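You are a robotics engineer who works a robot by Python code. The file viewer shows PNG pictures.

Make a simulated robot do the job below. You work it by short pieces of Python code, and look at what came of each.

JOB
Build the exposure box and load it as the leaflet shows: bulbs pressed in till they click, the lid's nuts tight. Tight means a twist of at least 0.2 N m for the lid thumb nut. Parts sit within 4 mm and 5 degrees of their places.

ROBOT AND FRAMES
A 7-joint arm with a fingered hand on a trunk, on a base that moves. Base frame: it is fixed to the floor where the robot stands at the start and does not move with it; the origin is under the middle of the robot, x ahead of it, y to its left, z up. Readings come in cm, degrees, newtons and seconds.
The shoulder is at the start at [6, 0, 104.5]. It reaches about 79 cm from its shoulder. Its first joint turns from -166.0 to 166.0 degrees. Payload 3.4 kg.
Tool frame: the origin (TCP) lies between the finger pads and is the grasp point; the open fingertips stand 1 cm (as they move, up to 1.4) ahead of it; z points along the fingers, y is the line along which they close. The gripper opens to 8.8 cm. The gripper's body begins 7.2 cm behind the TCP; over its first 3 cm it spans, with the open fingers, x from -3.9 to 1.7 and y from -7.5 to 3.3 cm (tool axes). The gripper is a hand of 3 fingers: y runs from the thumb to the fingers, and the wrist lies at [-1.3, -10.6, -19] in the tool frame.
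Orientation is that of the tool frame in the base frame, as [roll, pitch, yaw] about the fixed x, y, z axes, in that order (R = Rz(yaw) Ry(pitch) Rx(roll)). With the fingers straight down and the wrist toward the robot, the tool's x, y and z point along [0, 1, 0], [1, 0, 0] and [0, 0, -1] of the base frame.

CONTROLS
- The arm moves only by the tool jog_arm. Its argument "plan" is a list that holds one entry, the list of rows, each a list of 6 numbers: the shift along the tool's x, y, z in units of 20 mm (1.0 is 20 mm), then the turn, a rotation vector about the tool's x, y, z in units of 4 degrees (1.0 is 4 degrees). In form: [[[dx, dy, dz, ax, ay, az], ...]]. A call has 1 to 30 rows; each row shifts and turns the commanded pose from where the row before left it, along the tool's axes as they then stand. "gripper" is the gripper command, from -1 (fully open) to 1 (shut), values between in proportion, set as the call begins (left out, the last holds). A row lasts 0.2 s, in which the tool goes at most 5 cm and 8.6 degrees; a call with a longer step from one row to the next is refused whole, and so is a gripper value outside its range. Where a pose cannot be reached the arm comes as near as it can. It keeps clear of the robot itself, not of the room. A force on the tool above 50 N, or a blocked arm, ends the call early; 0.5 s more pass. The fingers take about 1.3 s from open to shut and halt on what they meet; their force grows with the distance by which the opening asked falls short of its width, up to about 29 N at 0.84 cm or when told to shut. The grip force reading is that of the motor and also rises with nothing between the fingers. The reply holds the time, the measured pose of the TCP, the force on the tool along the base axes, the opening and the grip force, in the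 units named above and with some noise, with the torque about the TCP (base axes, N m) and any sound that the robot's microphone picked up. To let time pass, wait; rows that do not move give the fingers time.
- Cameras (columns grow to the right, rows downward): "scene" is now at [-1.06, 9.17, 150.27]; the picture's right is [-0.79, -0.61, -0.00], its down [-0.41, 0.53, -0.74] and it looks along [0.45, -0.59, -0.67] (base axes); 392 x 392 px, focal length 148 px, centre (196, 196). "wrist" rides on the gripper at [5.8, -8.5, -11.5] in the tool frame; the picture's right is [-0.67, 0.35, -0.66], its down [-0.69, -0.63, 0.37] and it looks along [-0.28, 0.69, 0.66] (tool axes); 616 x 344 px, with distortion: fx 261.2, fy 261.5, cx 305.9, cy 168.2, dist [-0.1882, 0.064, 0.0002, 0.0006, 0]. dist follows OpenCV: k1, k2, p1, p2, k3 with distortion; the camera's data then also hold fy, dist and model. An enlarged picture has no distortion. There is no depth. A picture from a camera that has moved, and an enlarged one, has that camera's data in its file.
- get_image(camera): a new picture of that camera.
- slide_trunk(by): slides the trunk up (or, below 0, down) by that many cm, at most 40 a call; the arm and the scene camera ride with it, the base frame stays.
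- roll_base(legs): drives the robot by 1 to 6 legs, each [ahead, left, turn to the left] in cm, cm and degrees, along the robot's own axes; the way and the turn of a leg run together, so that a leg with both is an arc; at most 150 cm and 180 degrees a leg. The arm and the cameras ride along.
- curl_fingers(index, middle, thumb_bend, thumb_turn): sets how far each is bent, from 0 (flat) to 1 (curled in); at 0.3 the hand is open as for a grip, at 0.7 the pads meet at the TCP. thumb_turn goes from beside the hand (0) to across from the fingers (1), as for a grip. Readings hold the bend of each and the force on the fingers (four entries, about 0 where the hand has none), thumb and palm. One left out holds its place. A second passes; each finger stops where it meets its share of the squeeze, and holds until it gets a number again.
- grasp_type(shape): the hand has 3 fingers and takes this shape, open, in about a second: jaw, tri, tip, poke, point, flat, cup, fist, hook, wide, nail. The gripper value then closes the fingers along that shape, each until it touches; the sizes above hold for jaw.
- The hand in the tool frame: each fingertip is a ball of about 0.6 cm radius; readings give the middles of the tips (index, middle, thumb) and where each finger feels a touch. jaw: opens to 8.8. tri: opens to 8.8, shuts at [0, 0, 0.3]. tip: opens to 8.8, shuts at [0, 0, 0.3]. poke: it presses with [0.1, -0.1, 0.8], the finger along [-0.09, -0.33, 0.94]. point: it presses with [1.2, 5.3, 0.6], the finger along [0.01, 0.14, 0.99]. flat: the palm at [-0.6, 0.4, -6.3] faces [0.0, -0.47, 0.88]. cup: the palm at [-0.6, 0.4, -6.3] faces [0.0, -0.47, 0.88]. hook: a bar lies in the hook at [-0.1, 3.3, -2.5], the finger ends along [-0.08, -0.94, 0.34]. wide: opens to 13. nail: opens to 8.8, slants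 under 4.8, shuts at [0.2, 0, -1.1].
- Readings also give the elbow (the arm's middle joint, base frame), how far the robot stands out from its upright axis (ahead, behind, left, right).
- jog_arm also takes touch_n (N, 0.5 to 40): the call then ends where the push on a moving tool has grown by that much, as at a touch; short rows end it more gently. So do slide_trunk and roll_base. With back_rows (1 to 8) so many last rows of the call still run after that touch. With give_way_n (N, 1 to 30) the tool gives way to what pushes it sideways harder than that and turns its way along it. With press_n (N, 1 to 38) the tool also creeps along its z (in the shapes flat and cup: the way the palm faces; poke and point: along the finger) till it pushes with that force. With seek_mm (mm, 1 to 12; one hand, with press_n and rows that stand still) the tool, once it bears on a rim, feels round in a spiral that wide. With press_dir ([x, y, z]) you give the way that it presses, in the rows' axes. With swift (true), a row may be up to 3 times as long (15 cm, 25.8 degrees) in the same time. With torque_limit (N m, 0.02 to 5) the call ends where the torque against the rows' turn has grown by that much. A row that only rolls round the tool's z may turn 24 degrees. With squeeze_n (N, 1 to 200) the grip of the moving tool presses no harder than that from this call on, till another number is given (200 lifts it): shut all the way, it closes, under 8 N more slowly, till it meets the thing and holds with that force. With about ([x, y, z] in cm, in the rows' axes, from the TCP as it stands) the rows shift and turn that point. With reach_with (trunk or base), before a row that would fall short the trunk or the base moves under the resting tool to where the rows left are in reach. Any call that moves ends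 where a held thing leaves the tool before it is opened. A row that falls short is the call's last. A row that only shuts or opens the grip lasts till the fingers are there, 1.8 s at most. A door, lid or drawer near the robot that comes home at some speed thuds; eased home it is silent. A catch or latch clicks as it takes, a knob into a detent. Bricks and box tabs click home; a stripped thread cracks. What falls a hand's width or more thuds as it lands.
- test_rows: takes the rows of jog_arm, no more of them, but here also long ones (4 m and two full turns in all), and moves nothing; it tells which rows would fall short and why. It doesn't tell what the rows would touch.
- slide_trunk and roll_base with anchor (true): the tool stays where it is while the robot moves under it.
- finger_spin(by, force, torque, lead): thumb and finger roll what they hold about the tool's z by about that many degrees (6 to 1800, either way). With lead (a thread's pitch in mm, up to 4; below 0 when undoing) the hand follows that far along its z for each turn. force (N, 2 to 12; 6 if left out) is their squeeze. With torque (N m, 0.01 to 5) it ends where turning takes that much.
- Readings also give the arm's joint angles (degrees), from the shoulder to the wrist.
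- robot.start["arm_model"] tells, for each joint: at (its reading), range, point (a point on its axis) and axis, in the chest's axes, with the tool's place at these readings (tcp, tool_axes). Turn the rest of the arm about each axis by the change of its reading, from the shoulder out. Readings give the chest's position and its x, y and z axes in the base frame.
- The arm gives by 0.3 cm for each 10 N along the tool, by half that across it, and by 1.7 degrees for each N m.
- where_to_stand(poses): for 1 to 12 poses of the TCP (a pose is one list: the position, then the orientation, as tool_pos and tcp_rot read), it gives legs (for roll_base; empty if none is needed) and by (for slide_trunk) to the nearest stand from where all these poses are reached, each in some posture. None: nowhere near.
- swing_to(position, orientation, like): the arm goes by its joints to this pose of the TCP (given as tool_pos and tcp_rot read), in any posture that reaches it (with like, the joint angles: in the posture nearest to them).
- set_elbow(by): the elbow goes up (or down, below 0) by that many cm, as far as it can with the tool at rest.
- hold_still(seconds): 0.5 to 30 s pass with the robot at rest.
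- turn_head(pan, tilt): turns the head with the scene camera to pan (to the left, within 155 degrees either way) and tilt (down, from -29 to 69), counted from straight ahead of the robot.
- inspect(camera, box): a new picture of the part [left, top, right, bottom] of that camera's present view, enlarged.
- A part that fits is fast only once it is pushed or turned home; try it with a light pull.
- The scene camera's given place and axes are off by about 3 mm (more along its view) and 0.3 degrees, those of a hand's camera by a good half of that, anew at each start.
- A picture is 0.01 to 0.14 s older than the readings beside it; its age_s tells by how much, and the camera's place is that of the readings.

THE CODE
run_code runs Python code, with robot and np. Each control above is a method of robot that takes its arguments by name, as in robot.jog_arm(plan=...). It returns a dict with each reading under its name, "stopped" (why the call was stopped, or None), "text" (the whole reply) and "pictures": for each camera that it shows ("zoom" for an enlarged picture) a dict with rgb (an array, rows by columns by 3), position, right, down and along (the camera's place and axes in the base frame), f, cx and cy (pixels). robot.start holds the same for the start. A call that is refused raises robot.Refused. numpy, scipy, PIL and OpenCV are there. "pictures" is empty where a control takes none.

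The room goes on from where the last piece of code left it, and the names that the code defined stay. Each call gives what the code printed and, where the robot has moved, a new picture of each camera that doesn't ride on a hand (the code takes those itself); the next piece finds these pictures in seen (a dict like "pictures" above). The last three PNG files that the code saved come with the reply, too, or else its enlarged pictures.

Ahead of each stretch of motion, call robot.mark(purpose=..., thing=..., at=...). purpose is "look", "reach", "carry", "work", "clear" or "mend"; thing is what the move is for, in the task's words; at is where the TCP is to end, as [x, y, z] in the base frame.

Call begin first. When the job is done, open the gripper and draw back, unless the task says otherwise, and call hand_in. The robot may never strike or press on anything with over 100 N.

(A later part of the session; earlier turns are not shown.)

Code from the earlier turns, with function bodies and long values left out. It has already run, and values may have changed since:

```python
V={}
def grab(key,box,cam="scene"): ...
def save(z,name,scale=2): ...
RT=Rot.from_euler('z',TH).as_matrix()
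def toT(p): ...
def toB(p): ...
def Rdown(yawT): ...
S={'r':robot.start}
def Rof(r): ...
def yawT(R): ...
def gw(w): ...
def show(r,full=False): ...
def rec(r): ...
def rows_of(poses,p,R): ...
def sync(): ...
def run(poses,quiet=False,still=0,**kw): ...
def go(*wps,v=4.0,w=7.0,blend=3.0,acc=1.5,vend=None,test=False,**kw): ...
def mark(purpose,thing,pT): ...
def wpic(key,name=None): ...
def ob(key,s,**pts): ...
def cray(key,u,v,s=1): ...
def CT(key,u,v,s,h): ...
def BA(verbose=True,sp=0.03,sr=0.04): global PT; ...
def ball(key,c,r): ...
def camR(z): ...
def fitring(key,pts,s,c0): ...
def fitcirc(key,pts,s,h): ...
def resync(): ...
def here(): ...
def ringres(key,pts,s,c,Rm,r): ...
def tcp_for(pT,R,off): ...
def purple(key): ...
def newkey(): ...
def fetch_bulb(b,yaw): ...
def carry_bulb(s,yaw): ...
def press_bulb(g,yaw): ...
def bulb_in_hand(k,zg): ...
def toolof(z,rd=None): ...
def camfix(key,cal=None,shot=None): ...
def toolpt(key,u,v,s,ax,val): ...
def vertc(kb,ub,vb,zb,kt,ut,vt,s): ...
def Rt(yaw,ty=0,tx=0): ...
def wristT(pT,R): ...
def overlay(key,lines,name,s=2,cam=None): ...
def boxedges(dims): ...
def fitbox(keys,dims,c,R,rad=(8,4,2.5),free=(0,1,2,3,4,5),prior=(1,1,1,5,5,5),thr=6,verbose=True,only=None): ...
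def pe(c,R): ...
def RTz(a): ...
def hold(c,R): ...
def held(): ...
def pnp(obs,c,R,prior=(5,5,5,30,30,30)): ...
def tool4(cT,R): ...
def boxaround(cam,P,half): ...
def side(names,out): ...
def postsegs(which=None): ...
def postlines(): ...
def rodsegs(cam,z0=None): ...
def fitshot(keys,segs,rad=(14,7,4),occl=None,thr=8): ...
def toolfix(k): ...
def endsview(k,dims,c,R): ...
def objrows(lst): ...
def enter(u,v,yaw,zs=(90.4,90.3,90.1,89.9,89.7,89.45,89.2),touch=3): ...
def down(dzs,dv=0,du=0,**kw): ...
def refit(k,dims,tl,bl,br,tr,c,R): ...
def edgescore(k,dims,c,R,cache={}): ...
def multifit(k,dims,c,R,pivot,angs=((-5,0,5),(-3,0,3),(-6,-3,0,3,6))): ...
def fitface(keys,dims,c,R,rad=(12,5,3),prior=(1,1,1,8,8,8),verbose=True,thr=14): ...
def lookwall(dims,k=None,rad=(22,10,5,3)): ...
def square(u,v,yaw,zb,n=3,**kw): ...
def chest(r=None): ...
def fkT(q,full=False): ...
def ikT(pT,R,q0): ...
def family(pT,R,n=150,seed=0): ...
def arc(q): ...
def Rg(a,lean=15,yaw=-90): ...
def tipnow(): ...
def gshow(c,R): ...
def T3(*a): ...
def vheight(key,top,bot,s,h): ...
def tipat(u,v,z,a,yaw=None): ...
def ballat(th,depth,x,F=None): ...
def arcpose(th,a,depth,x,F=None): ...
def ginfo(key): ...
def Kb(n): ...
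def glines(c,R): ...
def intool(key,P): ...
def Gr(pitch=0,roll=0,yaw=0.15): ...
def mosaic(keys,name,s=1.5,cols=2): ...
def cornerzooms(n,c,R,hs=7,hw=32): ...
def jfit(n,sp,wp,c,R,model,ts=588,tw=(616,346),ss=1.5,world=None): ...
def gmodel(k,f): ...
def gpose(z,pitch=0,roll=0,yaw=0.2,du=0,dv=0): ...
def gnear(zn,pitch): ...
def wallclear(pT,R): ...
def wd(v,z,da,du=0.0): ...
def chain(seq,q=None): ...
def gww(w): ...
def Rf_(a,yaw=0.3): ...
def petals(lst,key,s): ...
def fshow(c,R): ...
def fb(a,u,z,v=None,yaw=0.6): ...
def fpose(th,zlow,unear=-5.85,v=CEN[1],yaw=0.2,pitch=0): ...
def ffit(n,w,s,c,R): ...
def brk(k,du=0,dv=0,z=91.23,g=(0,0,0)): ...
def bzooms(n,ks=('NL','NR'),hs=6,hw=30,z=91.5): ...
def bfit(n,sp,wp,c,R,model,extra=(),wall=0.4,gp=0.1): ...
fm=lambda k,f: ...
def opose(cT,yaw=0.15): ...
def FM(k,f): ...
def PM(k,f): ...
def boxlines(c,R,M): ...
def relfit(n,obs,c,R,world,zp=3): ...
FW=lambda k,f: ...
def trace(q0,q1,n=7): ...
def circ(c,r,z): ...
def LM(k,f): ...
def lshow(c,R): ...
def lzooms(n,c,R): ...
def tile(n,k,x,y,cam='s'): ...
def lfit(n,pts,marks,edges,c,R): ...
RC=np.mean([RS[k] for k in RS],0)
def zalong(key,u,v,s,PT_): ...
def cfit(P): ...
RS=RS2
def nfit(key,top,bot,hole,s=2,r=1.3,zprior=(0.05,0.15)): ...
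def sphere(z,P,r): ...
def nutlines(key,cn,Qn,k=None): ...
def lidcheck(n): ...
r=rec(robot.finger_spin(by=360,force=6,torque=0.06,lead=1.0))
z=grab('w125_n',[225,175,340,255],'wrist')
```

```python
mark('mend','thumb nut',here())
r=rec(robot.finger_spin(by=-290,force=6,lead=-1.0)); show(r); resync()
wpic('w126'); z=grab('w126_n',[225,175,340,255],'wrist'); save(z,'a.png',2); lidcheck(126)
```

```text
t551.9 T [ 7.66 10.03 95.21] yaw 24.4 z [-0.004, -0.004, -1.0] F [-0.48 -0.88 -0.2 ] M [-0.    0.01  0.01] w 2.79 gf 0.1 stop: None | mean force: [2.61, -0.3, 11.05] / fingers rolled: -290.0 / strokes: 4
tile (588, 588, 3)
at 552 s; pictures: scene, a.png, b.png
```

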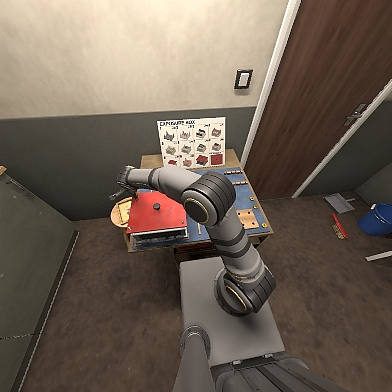

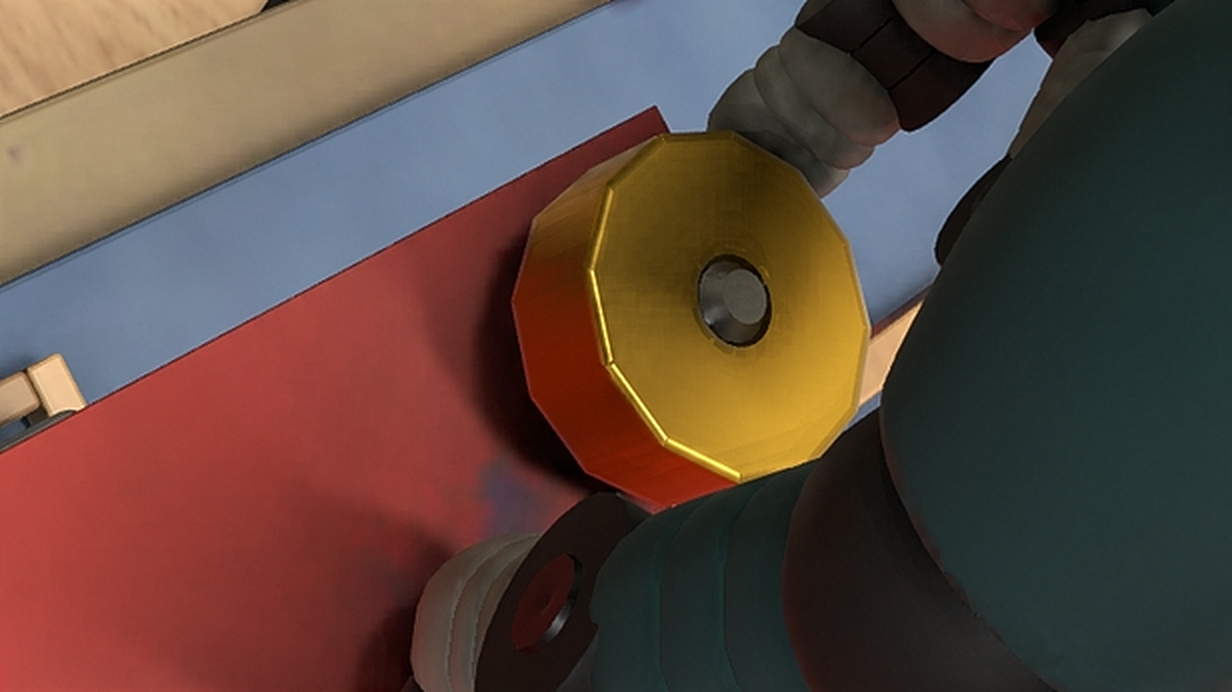

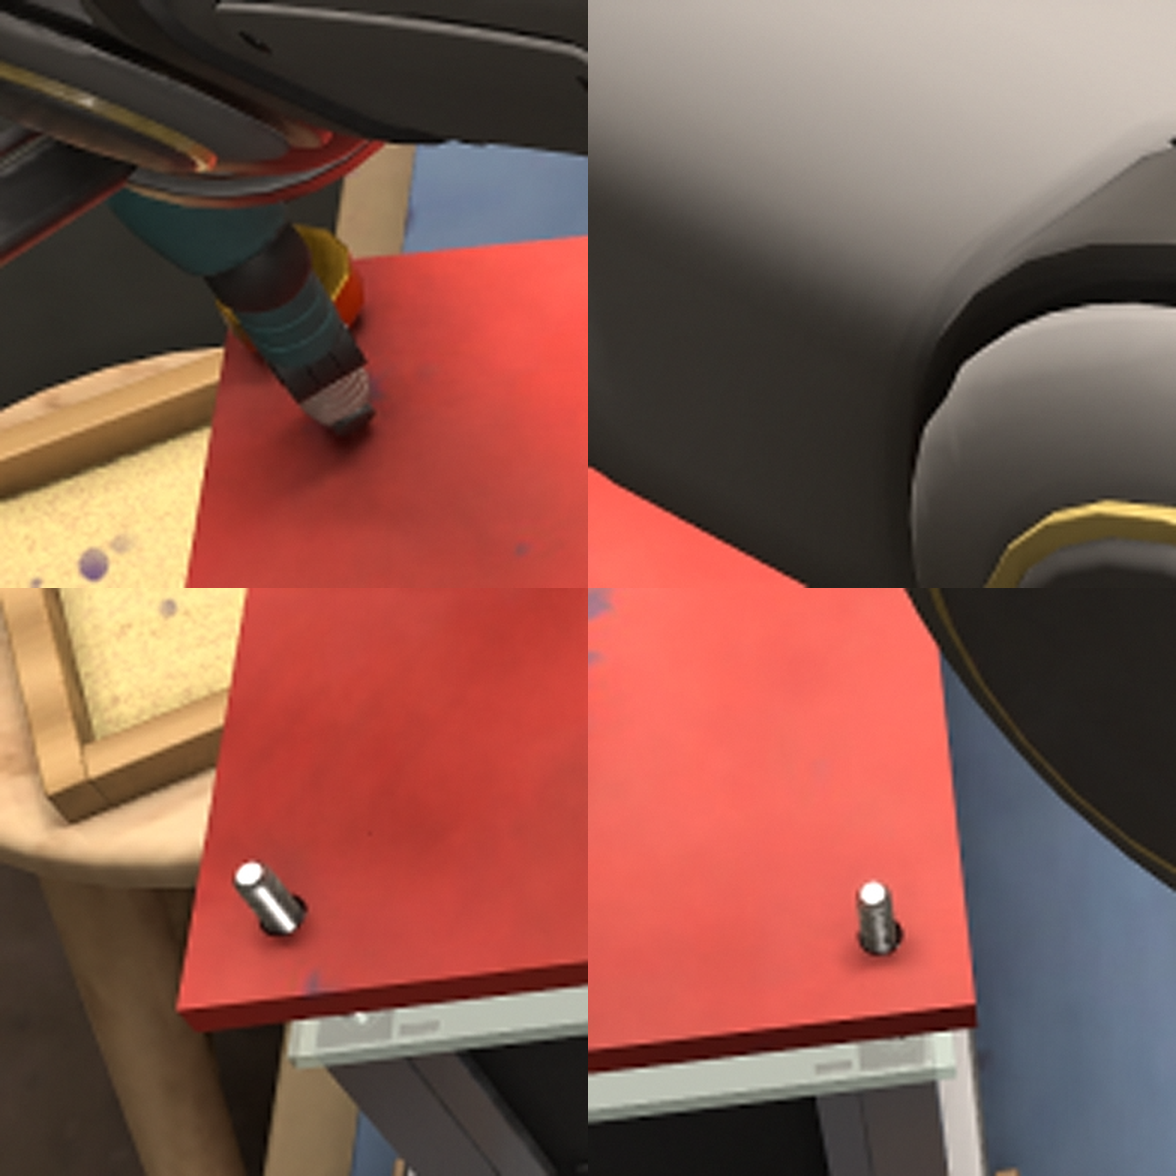

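```python
def chain2(seq,du,q=None):
    sv=S['p'].copy(),S['R'].copy()
    chain([(np.array(p,float)+np.array([du,0,0]),R) for p,R in seq],q); S['p'],S['R']=sv
print(S['r']['joint angles'])
seq=[((-0.3,10,99),24),((-3,-25,99),-10),((-9.25,-51,85.3),-30),((-9.25,-51,82.3),-30),((-7,-45,92),-30),((-5,-22,99),-30),((-9.16,-11,98),-30),((-9.16,-11,95.3),-30),((-9.16,-11,95.3),-100),((-9.16,-11,95.3),-30),
((-4,-25,99),-20),((7.58,-51,85.3),-20),((7.58,-51,82.3),-20),((8,-22,99),0),((7.86,-11,95.3),10),((7.86,-11,95.3),-70),((7.86,-11,95.3),10),((5,-25,99),-5),((2,-51,82.3),-20),((0,-25,99),-10),((-9.2,10,99),10),((-9.2,10,95.3),10),((-9.2,10,95.3),-60),((7.8,10,99),50),((7.8,10,95.3),-10)]
chain2(seq,8)
```

```text
[-32.7, 31.3, 14.5, 86.3, -36.0, 32.6, 44.3]
[ 7.7 10.  99. ] [-32.  28.  16.  84. -33.  38.  41.] e 0.00 wrist [ -1.5   4.5 118. ] elbow [-21. -18. 126.]
[  5. -25.  99.] [ -9.  -8.  -4. 128. -23.  25.  34.] e 0.00 wrist [ -5.7 -24.4 118. ] elbow [-34. -27. 131.]
[ -1.2 -51.   85.3] [  41.   16.   -0.  131.  120.    8. -129.] e 0.01 wrist [-11.1 -46.8 104.3] elbow [-26. -34. 129.]
[ -1.2 -51.   82.3] [  30.   23.  -11.  131.  135.   14. -142.] e 0.00 wrist [-11.1 -46.8 101.3] elbow [-23. -34. 127.]
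[  1. -45.  92.] [  92.    4.   64.  133.  154.   -9. -155.] e 0.01 wrist [ -8.8 -40.8 111. ] elbow [-31. -30. 130.]
[  3. -22.  99.] [  51.  -18.   63.  128.  164.  -34. -124.] e 0.00 wrist [ -6.8 -17.8 118. ] elbow [-36. -20. 130.]
[ -1.2 -11.   98. ] [  48.  -22.   80.  124.  164.  -44. -105.] e 0.01 wrist [-11.   -6.8 117. ] elbow [-38. -18. 129.]
[ -1.2 -11.   95.3] [  55.  -24.   88.  127.  164.  -39. -102.] e 0.00 wrist [-11.   -6.8 114.3] elbow [-37. -17. 128.]
[ -1.2 -11.   95.3] [117. -28. 147.  95. 164. -87. -44.] e 2.68 wrist [ -0.6  -0.3 114.3] elbow [-26. -15. 126.]
[ -1.2 -11.   95.3] [106.  -1. 147. 127. 133. -50. -78.] e 0.00 wrist [-11.   -6.8 114.3] elbow [-31. -24. 131.]
[  4. -25.  99.] [ 116.   15.  130.  129.  127.  -38. -112.] e 0.00 wrist [ -6.4 -22.6 118. ] elbow [-33. -32. 130.]
[ 15.6 -51.   85.3] [ 164.  -27.  147.  101.  164.   -5. -172.] e 18.03 wrist [  5.2 -48.6 104.3] elbow [-20. -25. 127.]
[ 15.6 -51.   82.3] [ 164.  -30.  147.  102.  164.   -1. -172.] e 19.06 wrist [  5.2 -48.6 101.3] elbow [-18. -24. 126.]
[ 16. -22.  99.] [ 155.  -13.  147.  103.  164.  -29. -172.] e 15.14 wrist [  5.4 -23.3 118. ] elbow [-25. -25. 129.]
[ 15.9 -11.   95.3] [ 146.  -19.  147.  101.  164.  -26. -172.] e 17.81 wrist [  5.6 -14.1 114.3] elbow [-24. -22. 128.]
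[ 15.9 -11.   95.3] [134. -49. 147.  62. 164. -77. -82.] e 2.26 wrist [ 11.   -1.5 114.3] elbow [-18. -13. 119.]
[ 15.9 -11.   95.3] [ 146.  -19.  147.  101.  164.  -26. -172.] e 17.81 wrist [  5.6 -14.1 114.3] elbow [-24. -22. 128.]
[ 13. -25.  99.] [ 152.   -9.  147.  110.  164.  -26. -171.] e 9.26 wrist [  2.3 -25.4 118. ] elbow [-27. -25. 130.]
[ 10.  -51.   82.3] [164. -59. 118. 106. 108.  43. -84.] e 0.01 wrist [ -0.4 -48.6 101.3] elbow [-11. -23. 117.]
[  8. -25.  99.] [ 94. -46.  78. 122.  68.  44. -36.] e 0.00 wrist [ -2.7 -24.4 118. ] elbow [-29.  -9. 123.]
[-1.2 10.  99. ] [ 66. -68.  83.  98.  65.  57.   5.] e 0.00 wrist [-11.4   6.9 118. ] elbow [-41.  -4. 115.]
[-1.2 10.  95.3] [ 66. -71.  87. 101.  68.  53.   4.] e 0.00 wrist [-11.4   6.9 114.3] elbow [-41.  -3. 113.]
[-1.2 10.  95.3] [ 89. -84.  80.  57.  52. 102.  86.] e 0.00 wrist [ -7.6  18.5 114.3] elbow [-31.  -1. 108.]
[15.8 10.  99. ] [119. -61. 112.  55.  80.  62. -45.] e 0.00 wrist [ 10.   1. 118.] elbow [-20.  -8. 116.]
[15.8 10.  95.3] [110. -79.  90.  47.  61.  66.  35.] e 0.01 wrist [  5.1  10.6 114.3] elbow [-22.  -4. 110.]
at 552 s; pictures: none, as the robot has not moved
```

```python
seq=[((-7.3,10,99),24),((-3,-25,98),-15),((-9.25,-51,85.3),-35),((-9.25,-51,82.3),-35),((-7,-45,92),-35),((-5,-22,99),-25),((-9.16,-11,98),-10),((-9.16,-11,95.3),-10),((-9.16,-11,95.3),-80),
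((-4,-25,98),-50),((7.58,-51,85.3),-25),((7.58,-51,82.3),-25),((8,-22,99),0),((7.86,-11,95.3),25),((7.86,-11,95.3),-45),((5,-25,99),-35),((2,-51,82.3),-25),((0,-25,99),-10),((-9.2,10,99),35),((-9.2,10,95.3),35),((-9.2,10,95.3),-35)]
chain2(seq,15)
```

```text
[ 7.7 10.  99. ] [-32.  28.  16.  84. -33.  38.  41.] e 0.00 wrist [ -1.5   4.5 118. ] elbow [-21. -18. 126.]
[ 12. -25.  98.] [ -7.   8.  -2. 113. -28.  27.  42.] e 0.00 wrist [  1.4 -23.5 117. ] elbow [-27. -26. 130.]
[  5.8 -51.   85.3] [ 28.  25.  -4. 118. -24.   1.  28.] e 0.00 wrist [ -3.7 -46.  104.3] elbow [-22. -34. 127.]
[  5.8 -51.   82.3] [ 24.  30.  -9. 117. -23.  -4.  29.] e 0.00 wrist [ -3.7 -46.  101.3] elbow [-19. -34. 125.]
[  8. -45.  92.] [  9.  14. -14. 118. -22.  13.  34.] e 0.00 wrist [ -1.4 -40.  111. ] elbow [-25. -29. 129.]
[ 10. -22.  99.] [-21.   6.  -8. 113. -38.  37.  65.] e 0.00 wrist [ -0.2 -18.7 118. ] elbow [-28. -25. 130.]
[  5.8 -11.   98. ] [-30.   4.  -1. 117. -41.  36.  69.] e 0.00 wrist [ -4.8 -10.4 117. ] elbow [-29. -24. 130.]
[  5.8 -11.   95.3] [-30.   7.  -1. 120. -46.  32.  75.] e 0.00 wrist [ -4.8 -10.4 114.3] elbow [-28. -24. 130.]
[  5.8 -11.   95.3] [-38.  30.  -4.  87. -32.  82. 125.] e 0.00 wrist [  2.7  -0.8 114.3] elbow [-21. -17. 125.]
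[ 11. -25.  98.] [-22.  14.  -9. 105. -41.  51.  88.] e 0.00 wrist [  3.2 -17.7 117. ] elbow [-25. -24. 129.]
[ 22.6 -51.   85.3] [ 33.  53.  14.  70. -25.  22.  18.] e 0.01 wrist [ 12.4 -47.7 104.3] elbow [-14. -39. 118.]
[ 22.6 -51.   82.3] [ 32.  56.  12.  70. -26.  19.  19.] e 0.00 wrist [ 12.4 -47.7 101.3] elbow [-13. -39. 116.]
[ 23. -22.  99.] [ 12.  32.  23.  80. -26.  35.  21.] e 0.00 wrist [ 12.4 -23.3 118. ] elbow [-17. -29. 125.]
[ 22.9 -11.   95.3] [ 10.  43.  35.  74. -25.  33.   1.] e 0.00 wrist [ 13.8 -16.7 114.3] elbow [-14. -29. 122.]
[ 22.9 -11.   95.3] [-26.  51.  -2.  53. -36.  67.  82.] e 0.00 wrist [ 14.4  -4.4 114.3] elbow [-14. -17. 118.]
[ 20. -25.  99.] [-10.  27.  -2.  84. -35.  46.  64.] e 0.00 wrist [ 10.6 -20.  118. ] elbow [-19. -25. 126.]
[ 17.  -51.   82.3] [ 36.  46.  12.  89. -31.  10.  24.] e 0.00 wrist [  6.8 -47.7 101.3] elbow [-16. -39. 120.]
[ 15. -25.  99.] [ 15.  14.  20. 104. -28.  29.  34.] e 0.00 wrist [  4.3 -24.4 118. ] elbow [-25. -28. 129.]
[ 5.8 10.  99. ] [-15.  28.  36.  89. -38.  35.  34.] e 0.00 wrist [ -2.1   2.9 118. ] elbow [-20. -21. 126.]
[ 5.8 10.  95.3] [-18.  30.  33.  92. -43.  30.  38.] e 0.00 wrist [ -2.1   2.9 114.3] elbow [-20. -20. 126.]
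[ 5.8 10.  95.3] [-47.  47.  12.  61. -47.  79. 103.] e 0.00 wrist [ -3.6  15.  114.3] elbow [-20. -11. 120.]
at 552 s; pictures: none, as the robot has not moved
```

```python
p=here(); mark('clear','thumb nut',p+np.array([0,0,3.8]))
r=go((p+np.array([0,0,3.8]),S['R']),v=2.0,gripper=gw(3.6))
mark('reach','thumb nut',(-9.25,-51,82.3))
r=rec(robot.roll_base(legs=[[-15,0,0]])); show(r); resync(); print(r['robot x, y, heading'])
z=grab('s127_n',boxaround('scene',toB((-1,-49,82)),26)); save(z,'a.png',3)
```

```text
t553.0 T [ 7.65 10.03 99.09] yaw 24.4 z [-0.006, -0.004, -1.0] F [ 0.31  0.03 -1.  ] M [-0.03 -0.    0.01] w 3.4 gf 0.0 stop: None | joints allow a turn about the tool's z of: [70.0, -90.0]
t554.4 T [-6.95  9.87 99.08] yaw 24.3 z [-0.006, -0.003, -1.0] F [-0.34  0.51 -0.4 ] M [0.01 0.   0.03] w 3.4 gf 0.1 stop: None | 
[-4.19, -9.36, -24.1]
at 554 s; pictures: scene, a.png
```

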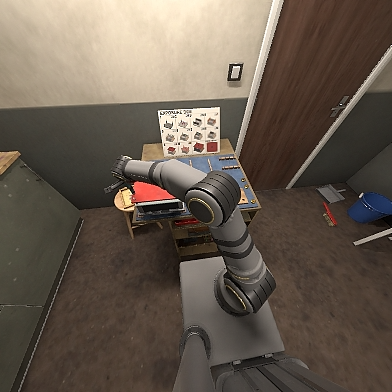

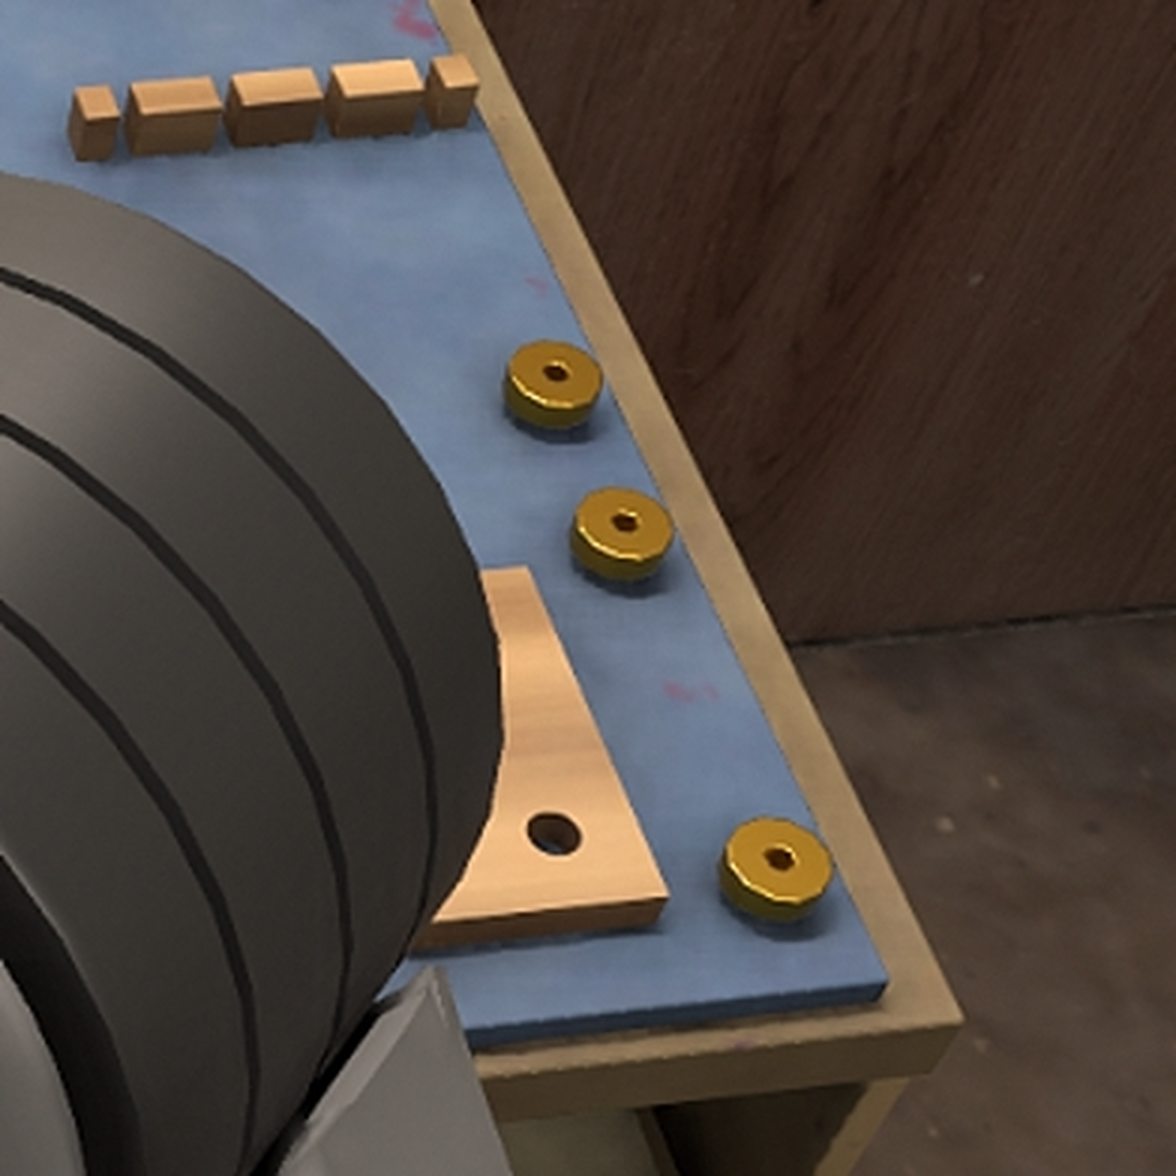

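```python
print(CT('s127_n',668,898,3,82).round(2),CT('s127_n',528,567,3,82).round(2),[CT('s127_n',*uv,3,82.24).round(2) for uv in [(555,373),(625,522),(780,859)]])
seq=[((-4,-5,99.5),10),((-3,-25,97.5),-20),((-8.5,-49,89),-42),((-9.25,-51,85.3),-42)]
chain(seq+[((-9.25,-51,82.3),-42)])
r=go(*seq,v=3.8,w=6,blend=3.0,gripper=gw(3.7),squeeze_n=9,still=2); print(r['shape'],r['fingertips'],r['joint angles'])
wpic('w128'); z=grab('w128_n',boxaround('wrist',toB((-9.25,-51,82)),32),'wrist'); save(z,'a.png',2); save(V['w128'],'c.png',2)
lidcheck(128)
```

```text
[ -9.84 -47.96  82.  ] [  0.99 -48.01  82.  ] [array([  7.59, -50.92,  82.24]), array([  2.01, -50.97,  82.24]), array([ -9.21, -50.99,  82.24])]
[-4.  -5.  99.5] [-18.  15.  12. 101. -28.  32.  39.] e 0.00 wrist [-14.2  -8.1 118.5] elbow [-39. -23. 129.]
[ -3.  -25.   97.5] [ -9.   9.  -2. 113. -34.  29.  53.] e 0.00 wrist [-13.4 -22.6 116.5] elbow [-41. -26. 130.]
[ -8.5 -49.   89. ] [ 13.  19. -15. 118. -34.   9.  49.] e 0.00 wrist [-17.2 -42.9 108. ] elbow [-38. -31. 128.]
[ -9.2 -51.   85.3] [ 14.  26. -18. 118. -35.   2.  50.] e 0.00 wrist [-18.  -44.9 104.3] elbow [-35. -31. 127.]
[ -9.2 -51.   82.3] [  8.  32. -24. 118. -33.  -4.  51.] e 0.01 wrist [-18.  -44.9 101.3] elbow [-33. -31. 125.]
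t559.5 T [ -9.47 -51.03  85.26] yaw -42.0 z [-0.004, 0.001, -1.0] F [-0.55  0.96 -1.6 ] M [0.02 0.02 0.  ] w 3.56 gf 0.1 stop: None | mean force: [-0.17, -0.17, -0.14] / joints allow a turn about the tool's z of: [170.0, -10.0]
tip [[-0.11, 2.45, 0.37], [-0.66, -0.36, -3.93], [0.09, -2.52, 0.28]] [13.3, 25.9, -18.6, 118.2, -34.0, 1.5, 48.4]
tile (588, 588, 3)
at 559 s; pictures: scene, a.png, c.png, b.png
```

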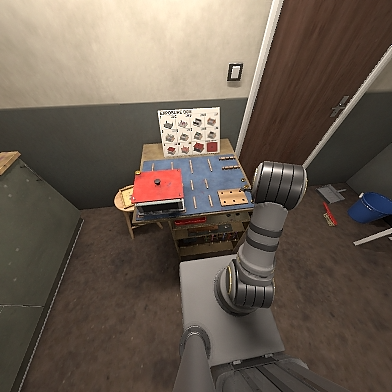

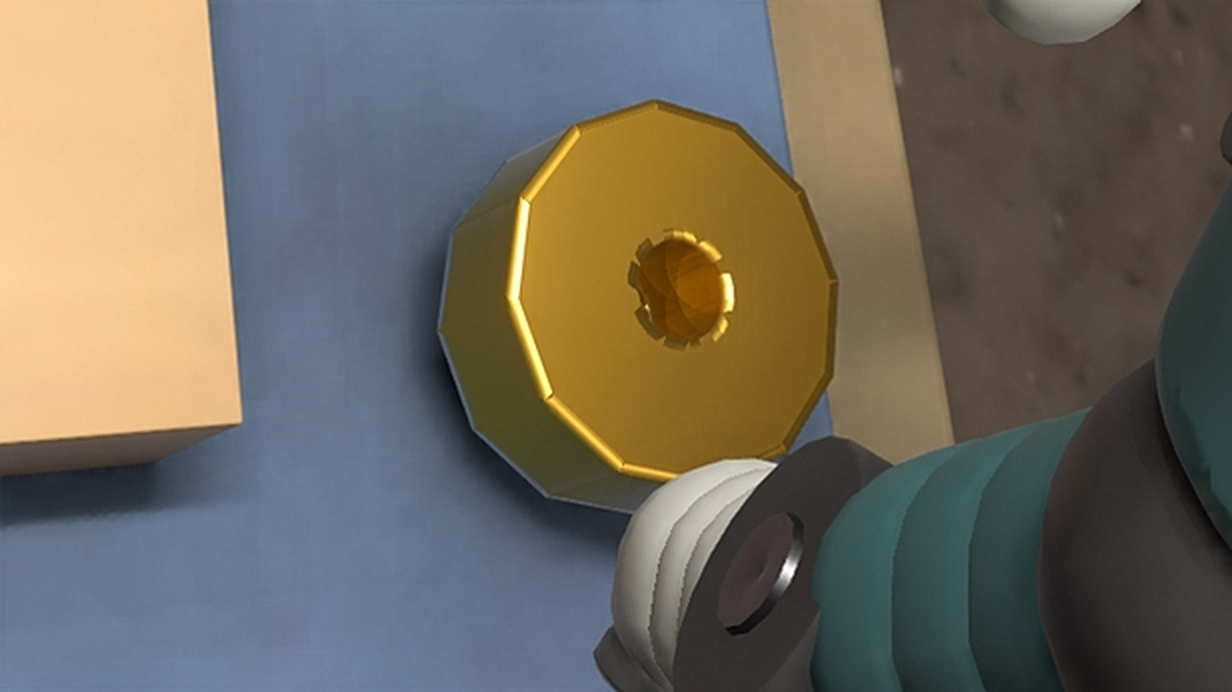

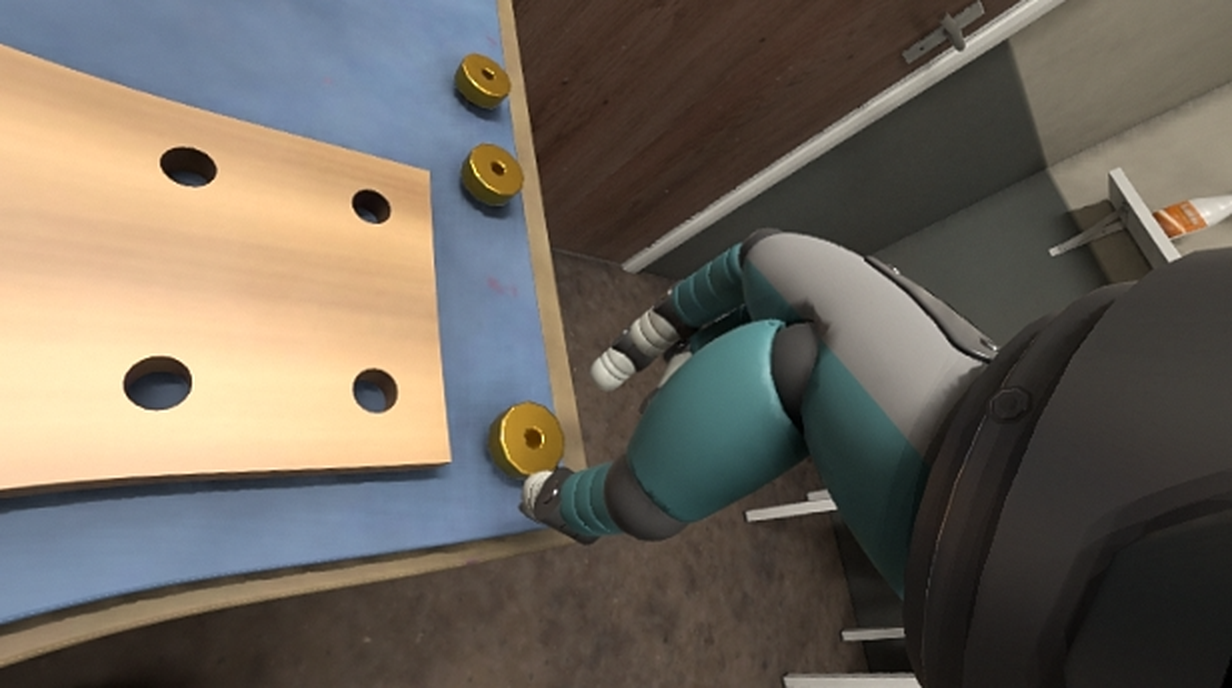

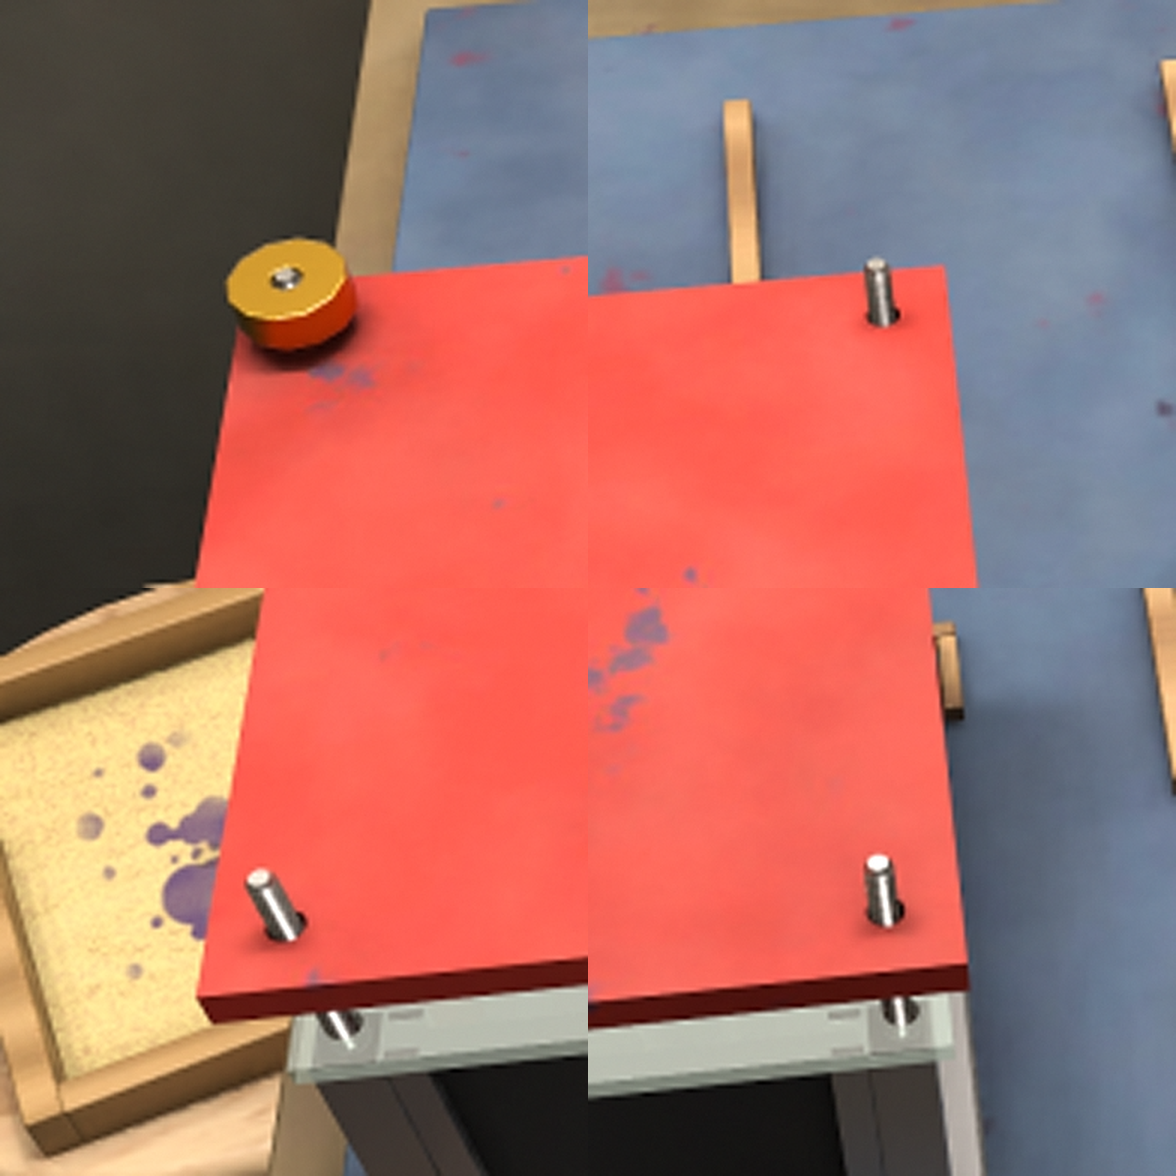

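```python
def nutxy(key,vs):
    P=np.array([CT(key,u,v,2,82.2) for u,v in vs]); c_,r_=cfit(P); a=np.array([np.degrees(np.arctan2(*(p[:2]-c_)[::-1])) for p in P])
    ph=np.degrees(np.angle(np.exp(1j*np.radians(a*12)).mean()))/12; print('centre',c_.round(2),'r %.3f'%r_,'flat normals at %.1f + 30k'%((ph+15)%30-30),'tcp',toT(toolof(V[key.split('_')[0]])[0]),'cmd',here()); return c_,(ph+15)%30-30
c_,fl=nutxy('w128_n',[(656,98),(740,122),(804,190),(839,281),(835,378),(789,456),(574,124),(521,198),(509,300),(547,400),(620,469)])
RS3={}
for k,(x,y) in {'FL':(285,274),'FR':(876,263),'NL':(259,877),'NR':(878,862)}.items():
    RS3[k]=CT(*tile(128,k,x,y),95.25); print(k,RS3[k].round(2),(RS3[k]-RS[k]).round(2))
```

```text
centre [ -9.27 -51.12] r 1.302 flat normals at -14.8 + 30k tcp [ -9.49 -51.06  85.21] cmd [ -9.25 -51.    85.3 ]
FL [ 7.86 10.03 95.25] [0.06 0.01 0.  ]
FR [  7.93 -11.    95.25] [ 0.07 -0.    0.  ]
NL [-9.18  9.99 95.25] [ 0.04 -0.03  0.  ]
NR [ -9.13 -11.04  95.25] [ 0.03 -0.01  0.  ]
at 559 s; pictures: none, as the robot has not moved
```

```python
RS={k:(RS3[k]+RS[k])/2 for k in RS}
r=go(((-9.12,-51.09,82.38),-44.8),v=1.2,acc=0.6,touch_n=3); print(tipnow())
wpic('w129'); z=grab('w129_n',[225,175,340,255],'wrist'); save(z,'a.png',2)
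```

```text
t561.5 T [ -9.22 -51.09  82.27] yaw -44.7 z [-0.001, 0.001, -1.0] F [-0.6  0.6  0.2] M [-0.   -0.02  0.02] w 3.56 gf 0.0 stop: None | joints allow a turn about the tool's z of: [170.0, -20.0]
[array([ -7.55, -52.89,  81.9 ]), array([ -9.93, -51.31,  86.2 ]), array([-10.95, -49.25,  81.99])]
at 561 s; pictures: scene, a.png
```

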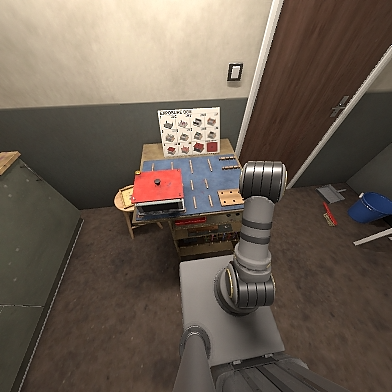

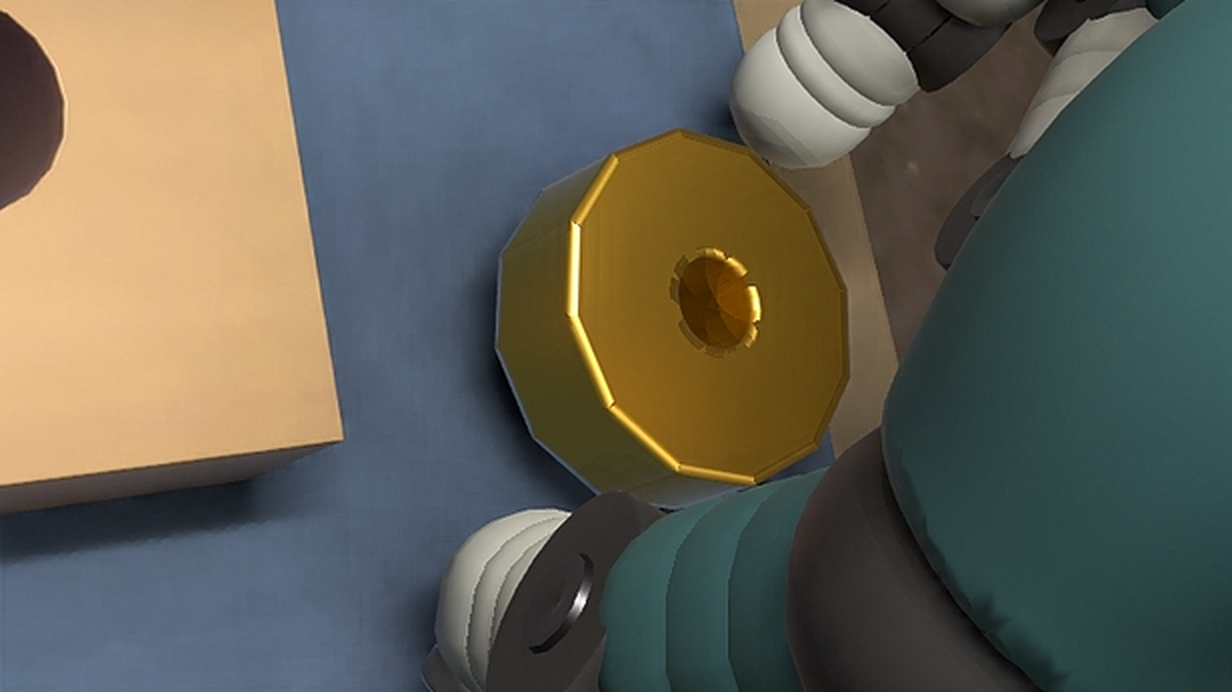

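```python
nfit('w129_n',{0:(568,317),1:(570,222),2:(612,155),3:(679,127),5:(812,208),6:(847,290),7:(849,378),8:(817,448),9:(755,484),10:(676,470),11:(608,407)},{0:(495,346),1:(499,257),2:(542,191),11:(533,438)},(714,302),zprior=(0.03,0.01))
r=rec(robot.jog_arm(plan=[[[0.]*6]*2],gripper=1,squeeze_n=9)); show(r); print(r['finger forces'],r['fingertips'])
wpic('w130'); z=grab('w130_n',[225,175,340,255],'wrist'); save(z,'a.png',2)
```

```text
nut top [ 0.04 -0.    0.04] tilt x,y [-0.2 -0.5] phi 15.5 hub bottom [0.03 0.   1.54] res 2.0
t563.0 T [ -9.24 -51.09  82.25] yaw -44.6 z [-0.001, 0.001, -1.0] F [-0.12  0.27  0.8 ] M [ 0.01 -0.   -0.03] w 2.0 gf 4.4 stop: None | mean force: [0.11, -0.2, 0.2] / touch: [[0.15, 1.11, 0.32], -, [0.24, -1.38, 0.24]] / joints allow a turn about the tool's z of: [170.0, -20.0]
[3.9, 0.0, 0.0, 0.0, 3.9, 0.0] [[-0.02, 1.58, 0.33], [-0.74, -0.31, -4.51], [-0.02, -1.82, 0.19]]
at 563 s; pictures: scene, a.png
```

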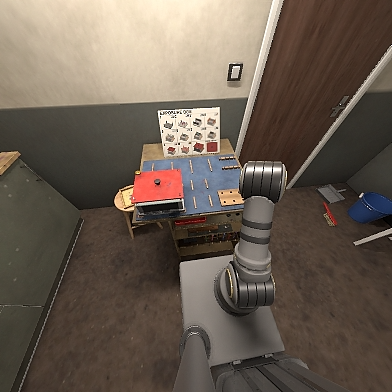

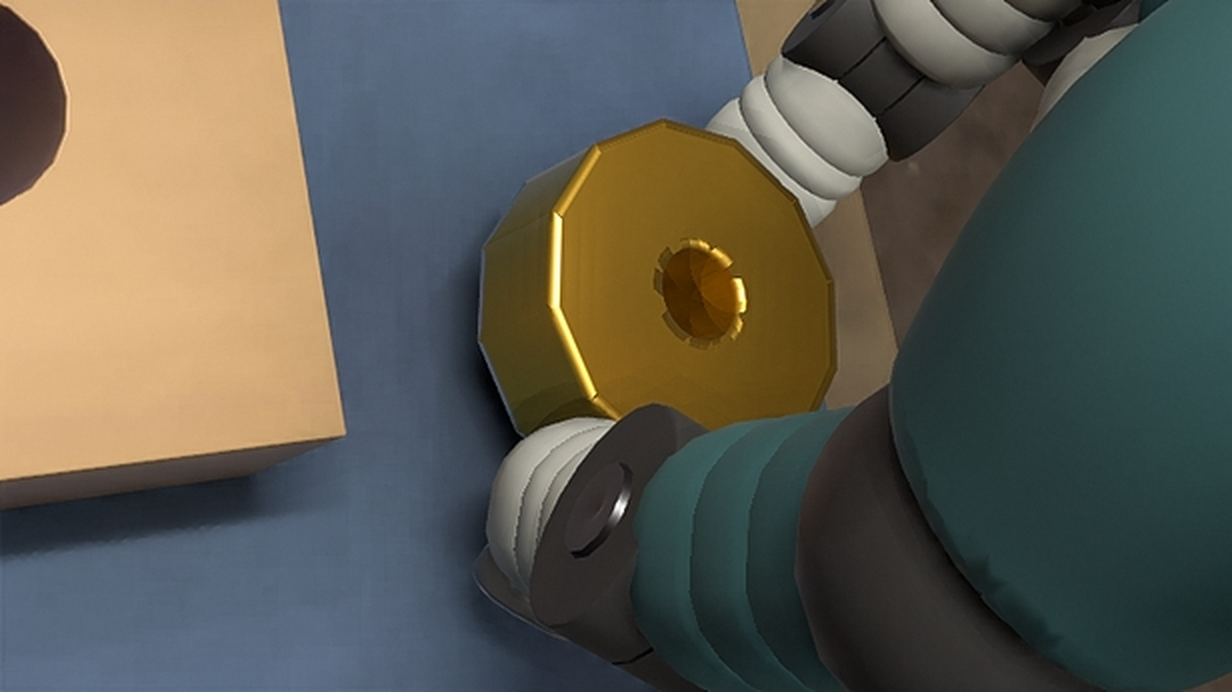

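```python
r=rec(robot.hold_still(seconds=0.5)); show(r); print(r['finger forces'],r['fingertips'])
wpic('w131'); z=grab('w131_n',[225,175,340,255],'wrist'); save(z,'a.png',2)
nfit('w130_n',{0:(550,306),1:(553,211),2:(595,146),3:(663,118),4:(735,139),5:(797,199),6:(833,281),7:(836,370),11:(591,398)},{0:(478,338),1:(482,249),2:(526,183)},(699,292),zprior=(0.02,0.01))
```

```text
t563.5 T [ -9.24 -51.1   82.27] yaw -44.6 z [-0.001, 0.001, -1.0] F [-0.94  0.12 -0.1 ] M [-0.03 -0.01  0.01] w 1.9 gf 4.0 stop: None | mean force: [-0.04, -0.12, 0.1] / touch: [[0.25, 1.24, 0.34], -, [0.14, -1.41, 0.33]]
[3.8, 0.1, 0.1, 0.0, 3.6, 0.0] [[0.0, 1.62, 0.36], [-0.75, -0.27, -4.53], [-0.05, -1.84, 0.33]]
nut top [ 0.19 -0.05  0.02] tilt x,y [179.8 179.2] phi 15.5 hub bottom [ 0.17 -0.05  1.52] res 1.9
at 563 s; pictures: scene, a.png
```

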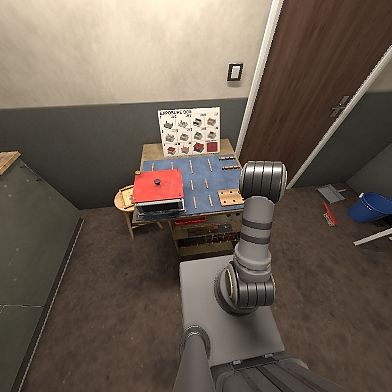

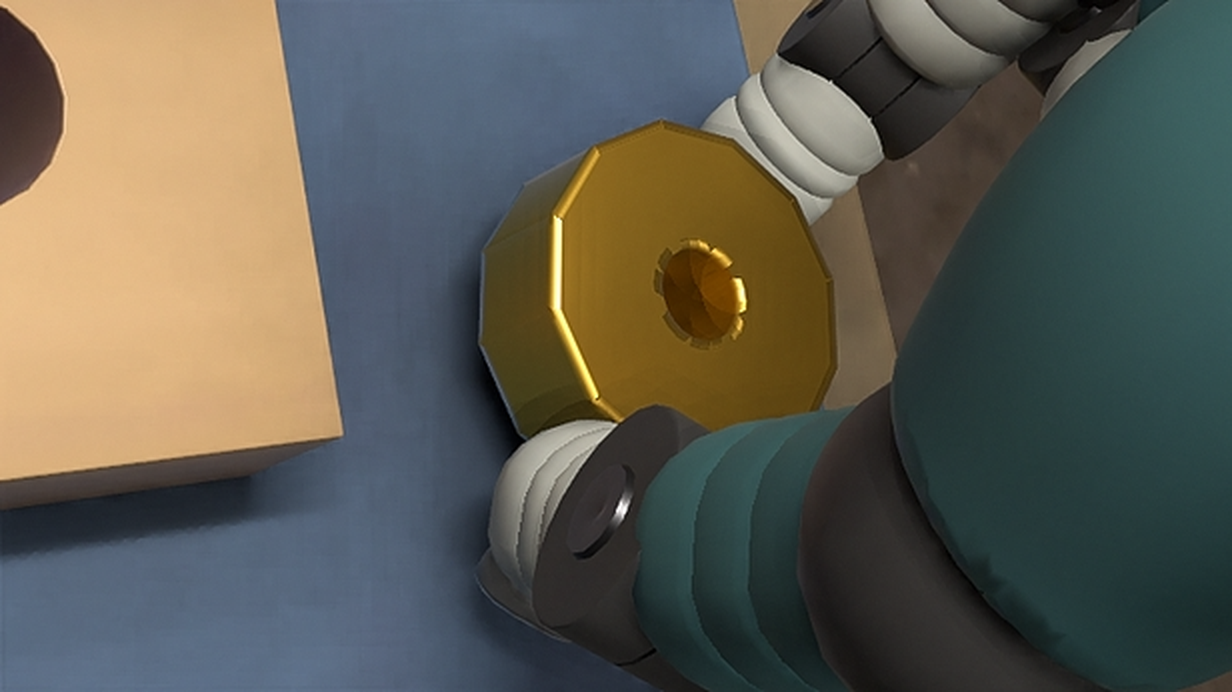

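```python
p=here(); dx=RT.T@S['R']@np.array([0.33,0,0])
mark('mend','thumb nut',p+dx)
r=run([(S['p'],S['R'])]*2+[(toB(p+dx*0.5),S['R']),(toB(p+dx),S['R'])],gripper=gw(3.3))
r=rec(robot.jog_arm(plan=[[[0.]*6]*3],gripper=1,squeeze_n=9)); show(r); print(r['finger forces'],r['fingertips'])
wpic('w132'); z=grab('w132_n',[225,175,340,255],'wrist'); save(z,'a.png',2)
```

```text
t565.6 T [ -9.   -50.84  82.29] yaw -44.6 z [-0.001, 0.001, -1.0] F [0.  0.  0.6] M [ 0.01 -0.03  0.  ] w 3.16 gf 0.0 stop: None | joints allow a turn about the tool's z of: [170.0, -20.0]
t567.5 T [ -8.99 -50.84  82.28] yaw -44.6 z [-0.001, 0.001, -1.0] F [-1.01  0.53  0.2 ] M [-0.01 -0.04  0.  ] w 1.7 gf 9.5 stop: None | mean force: [0.05, -0.03, 0.13] / touch: [[-0.08, 1.0, 0.41], -, [-0.09, -1.36, 0.3]] / joints allow a turn about the tool's z of: [170.0, -20.0]
[7.9, 0.0, 0.1, 0.0, 8.0, 0.1] [[0.05, 1.33, 0.31], [-0.71, -0.33, -4.82], [-0.04, -1.73, 0.32]]
at 568 s; pictures: scene, a.png
```

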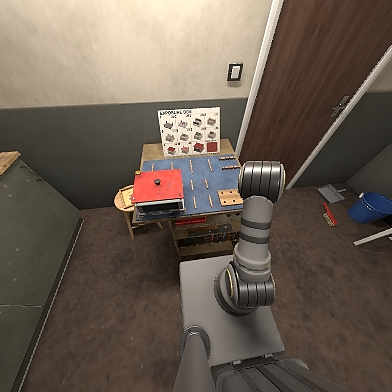

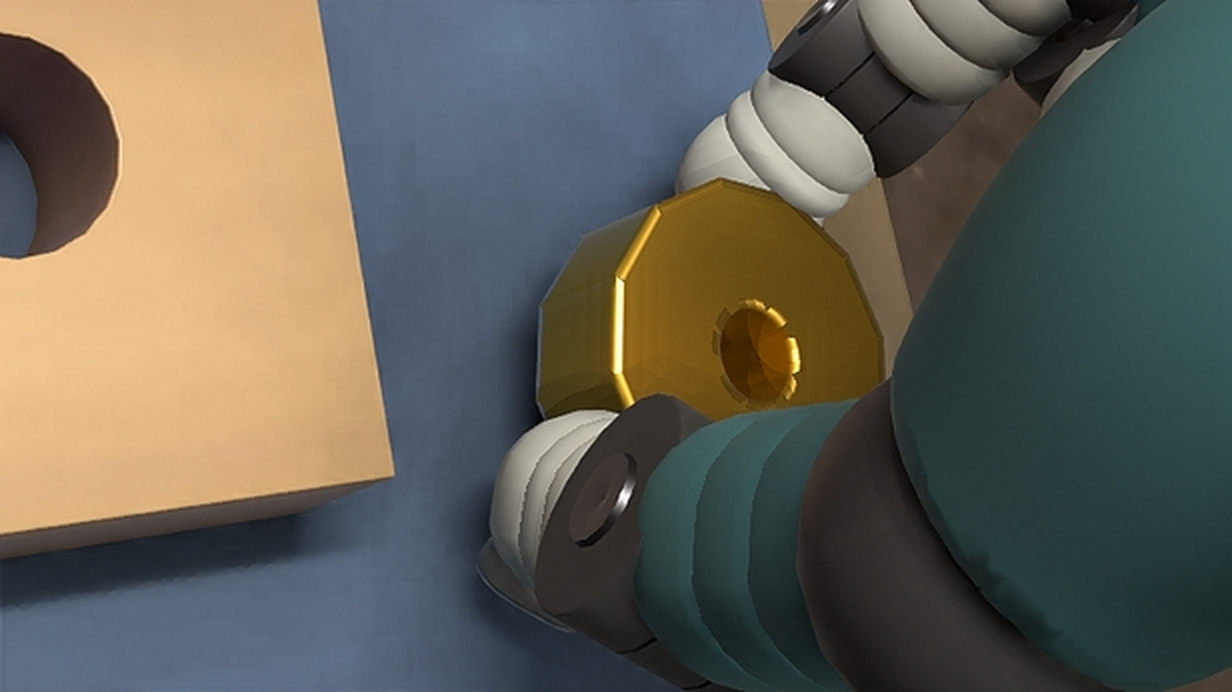

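```python
cn,Qn=nfit('w132_n',{0:(614,376),1:(617,277),2:(657,205),3:(720,177),4:(787,198),5:(848,256),6:(883,340)},{0:(537,400),1:(540,308),2:(584,238)},(757,353),zprior=(0.04,0.01))
resync(); p=here(); Rn=Rdown(-10)
def over(k,R,h,c=None,Q=None):
    c=cn if c is None else c; Q=Qn if Q is None else Q
    return np.array([RS[k][0],RS[k][1],95.25+h])-RT.T@R@(c+1.5*Q[:,2])
seq=[(p+np.array([0.3,0.5,6]),-44.6),((-5.5,-30,97.5),-28),((-8,-14,99.3),-12),(over('NR',Rn,1.05),Rn)]
chain(seq)
mark('carry','thumb nut',seq[-1][0])
r=go(*seq,v=3.6,w=6,acc=1.0,blend=3.0,still=2); print(r['finger forces'],r['fingertips'],r['joint angles'])
wpic('w133','c.png'); z=grab('w133_n',[225,175,340,255],'wrist'); overlay('w133_n',nutlines('w133_n',cn,Qn,'NR'),'a.png',2)
z=grab('s133_n',boxaround('scene',toB(RS['NR']),8)); save(z,'b.png',2)
```

```text
nut top [-0.44 -0.1   0.04] tilt x,y [-0.7  1.7] phi 14.5 hub bottom [-0.4  -0.08  1.54] res 2.7
[ -8.7 -50.4  88.3] [ 11.  21. -19. 118. -31.   8.  48.] e 0.00 wrist [-17.2 -43.9 107.3] elbow [-37. -31. 128.]
[ -5.5 -30.   97.5] [-15.   4. -14. 119. -36.  29.  57.] e 0.00 wrist [-15.5 -26.2 116.5] elbow [-43. -27. 130.]
[ -8.  -14.   99.3] [-28.   2.  -3. 117. -38.  36.  64.] e 0.00 wrist [-18.6 -13.1 118.3] elbow [-45. -25. 131.]
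[ -9.  -10.7  97.8] [-31.   5.  -1. 117. -42.  36.  70.] e 0.00 wrist [-19.7 -10.1 116.8] elbow [-44. -24. 130.]
t571.5 T [ -8.84 -10.45  97.69] yaw -10.4 z [0.005, -0.003, -1.0] F [-0.06 -0.36 -0.6 ] M [-0.    0.03 -0.01] w 1.67 gf 9.0 stop: None | mean force: [-0.18, -0.11, -0.36] / touch: [[-0.15, 1.01, 0.42], -, [-0.2, -1.32, 0.3]] / joints allow a turn about the tool's z of: [130.0, -20.0]
[7.5, 0.0, 0.0, 0.0, 7.5, 0.0] [[0.05, 1.33, 0.31], [-0.67, -0.24, -4.87], [-0.04, -1.73, 0.32]] [-33.0, 5.5, -2.8, 116.4, -42.1, 36.0, 71.0]
at 572 s; pictures: scene, c.png, a.png, b.png
```

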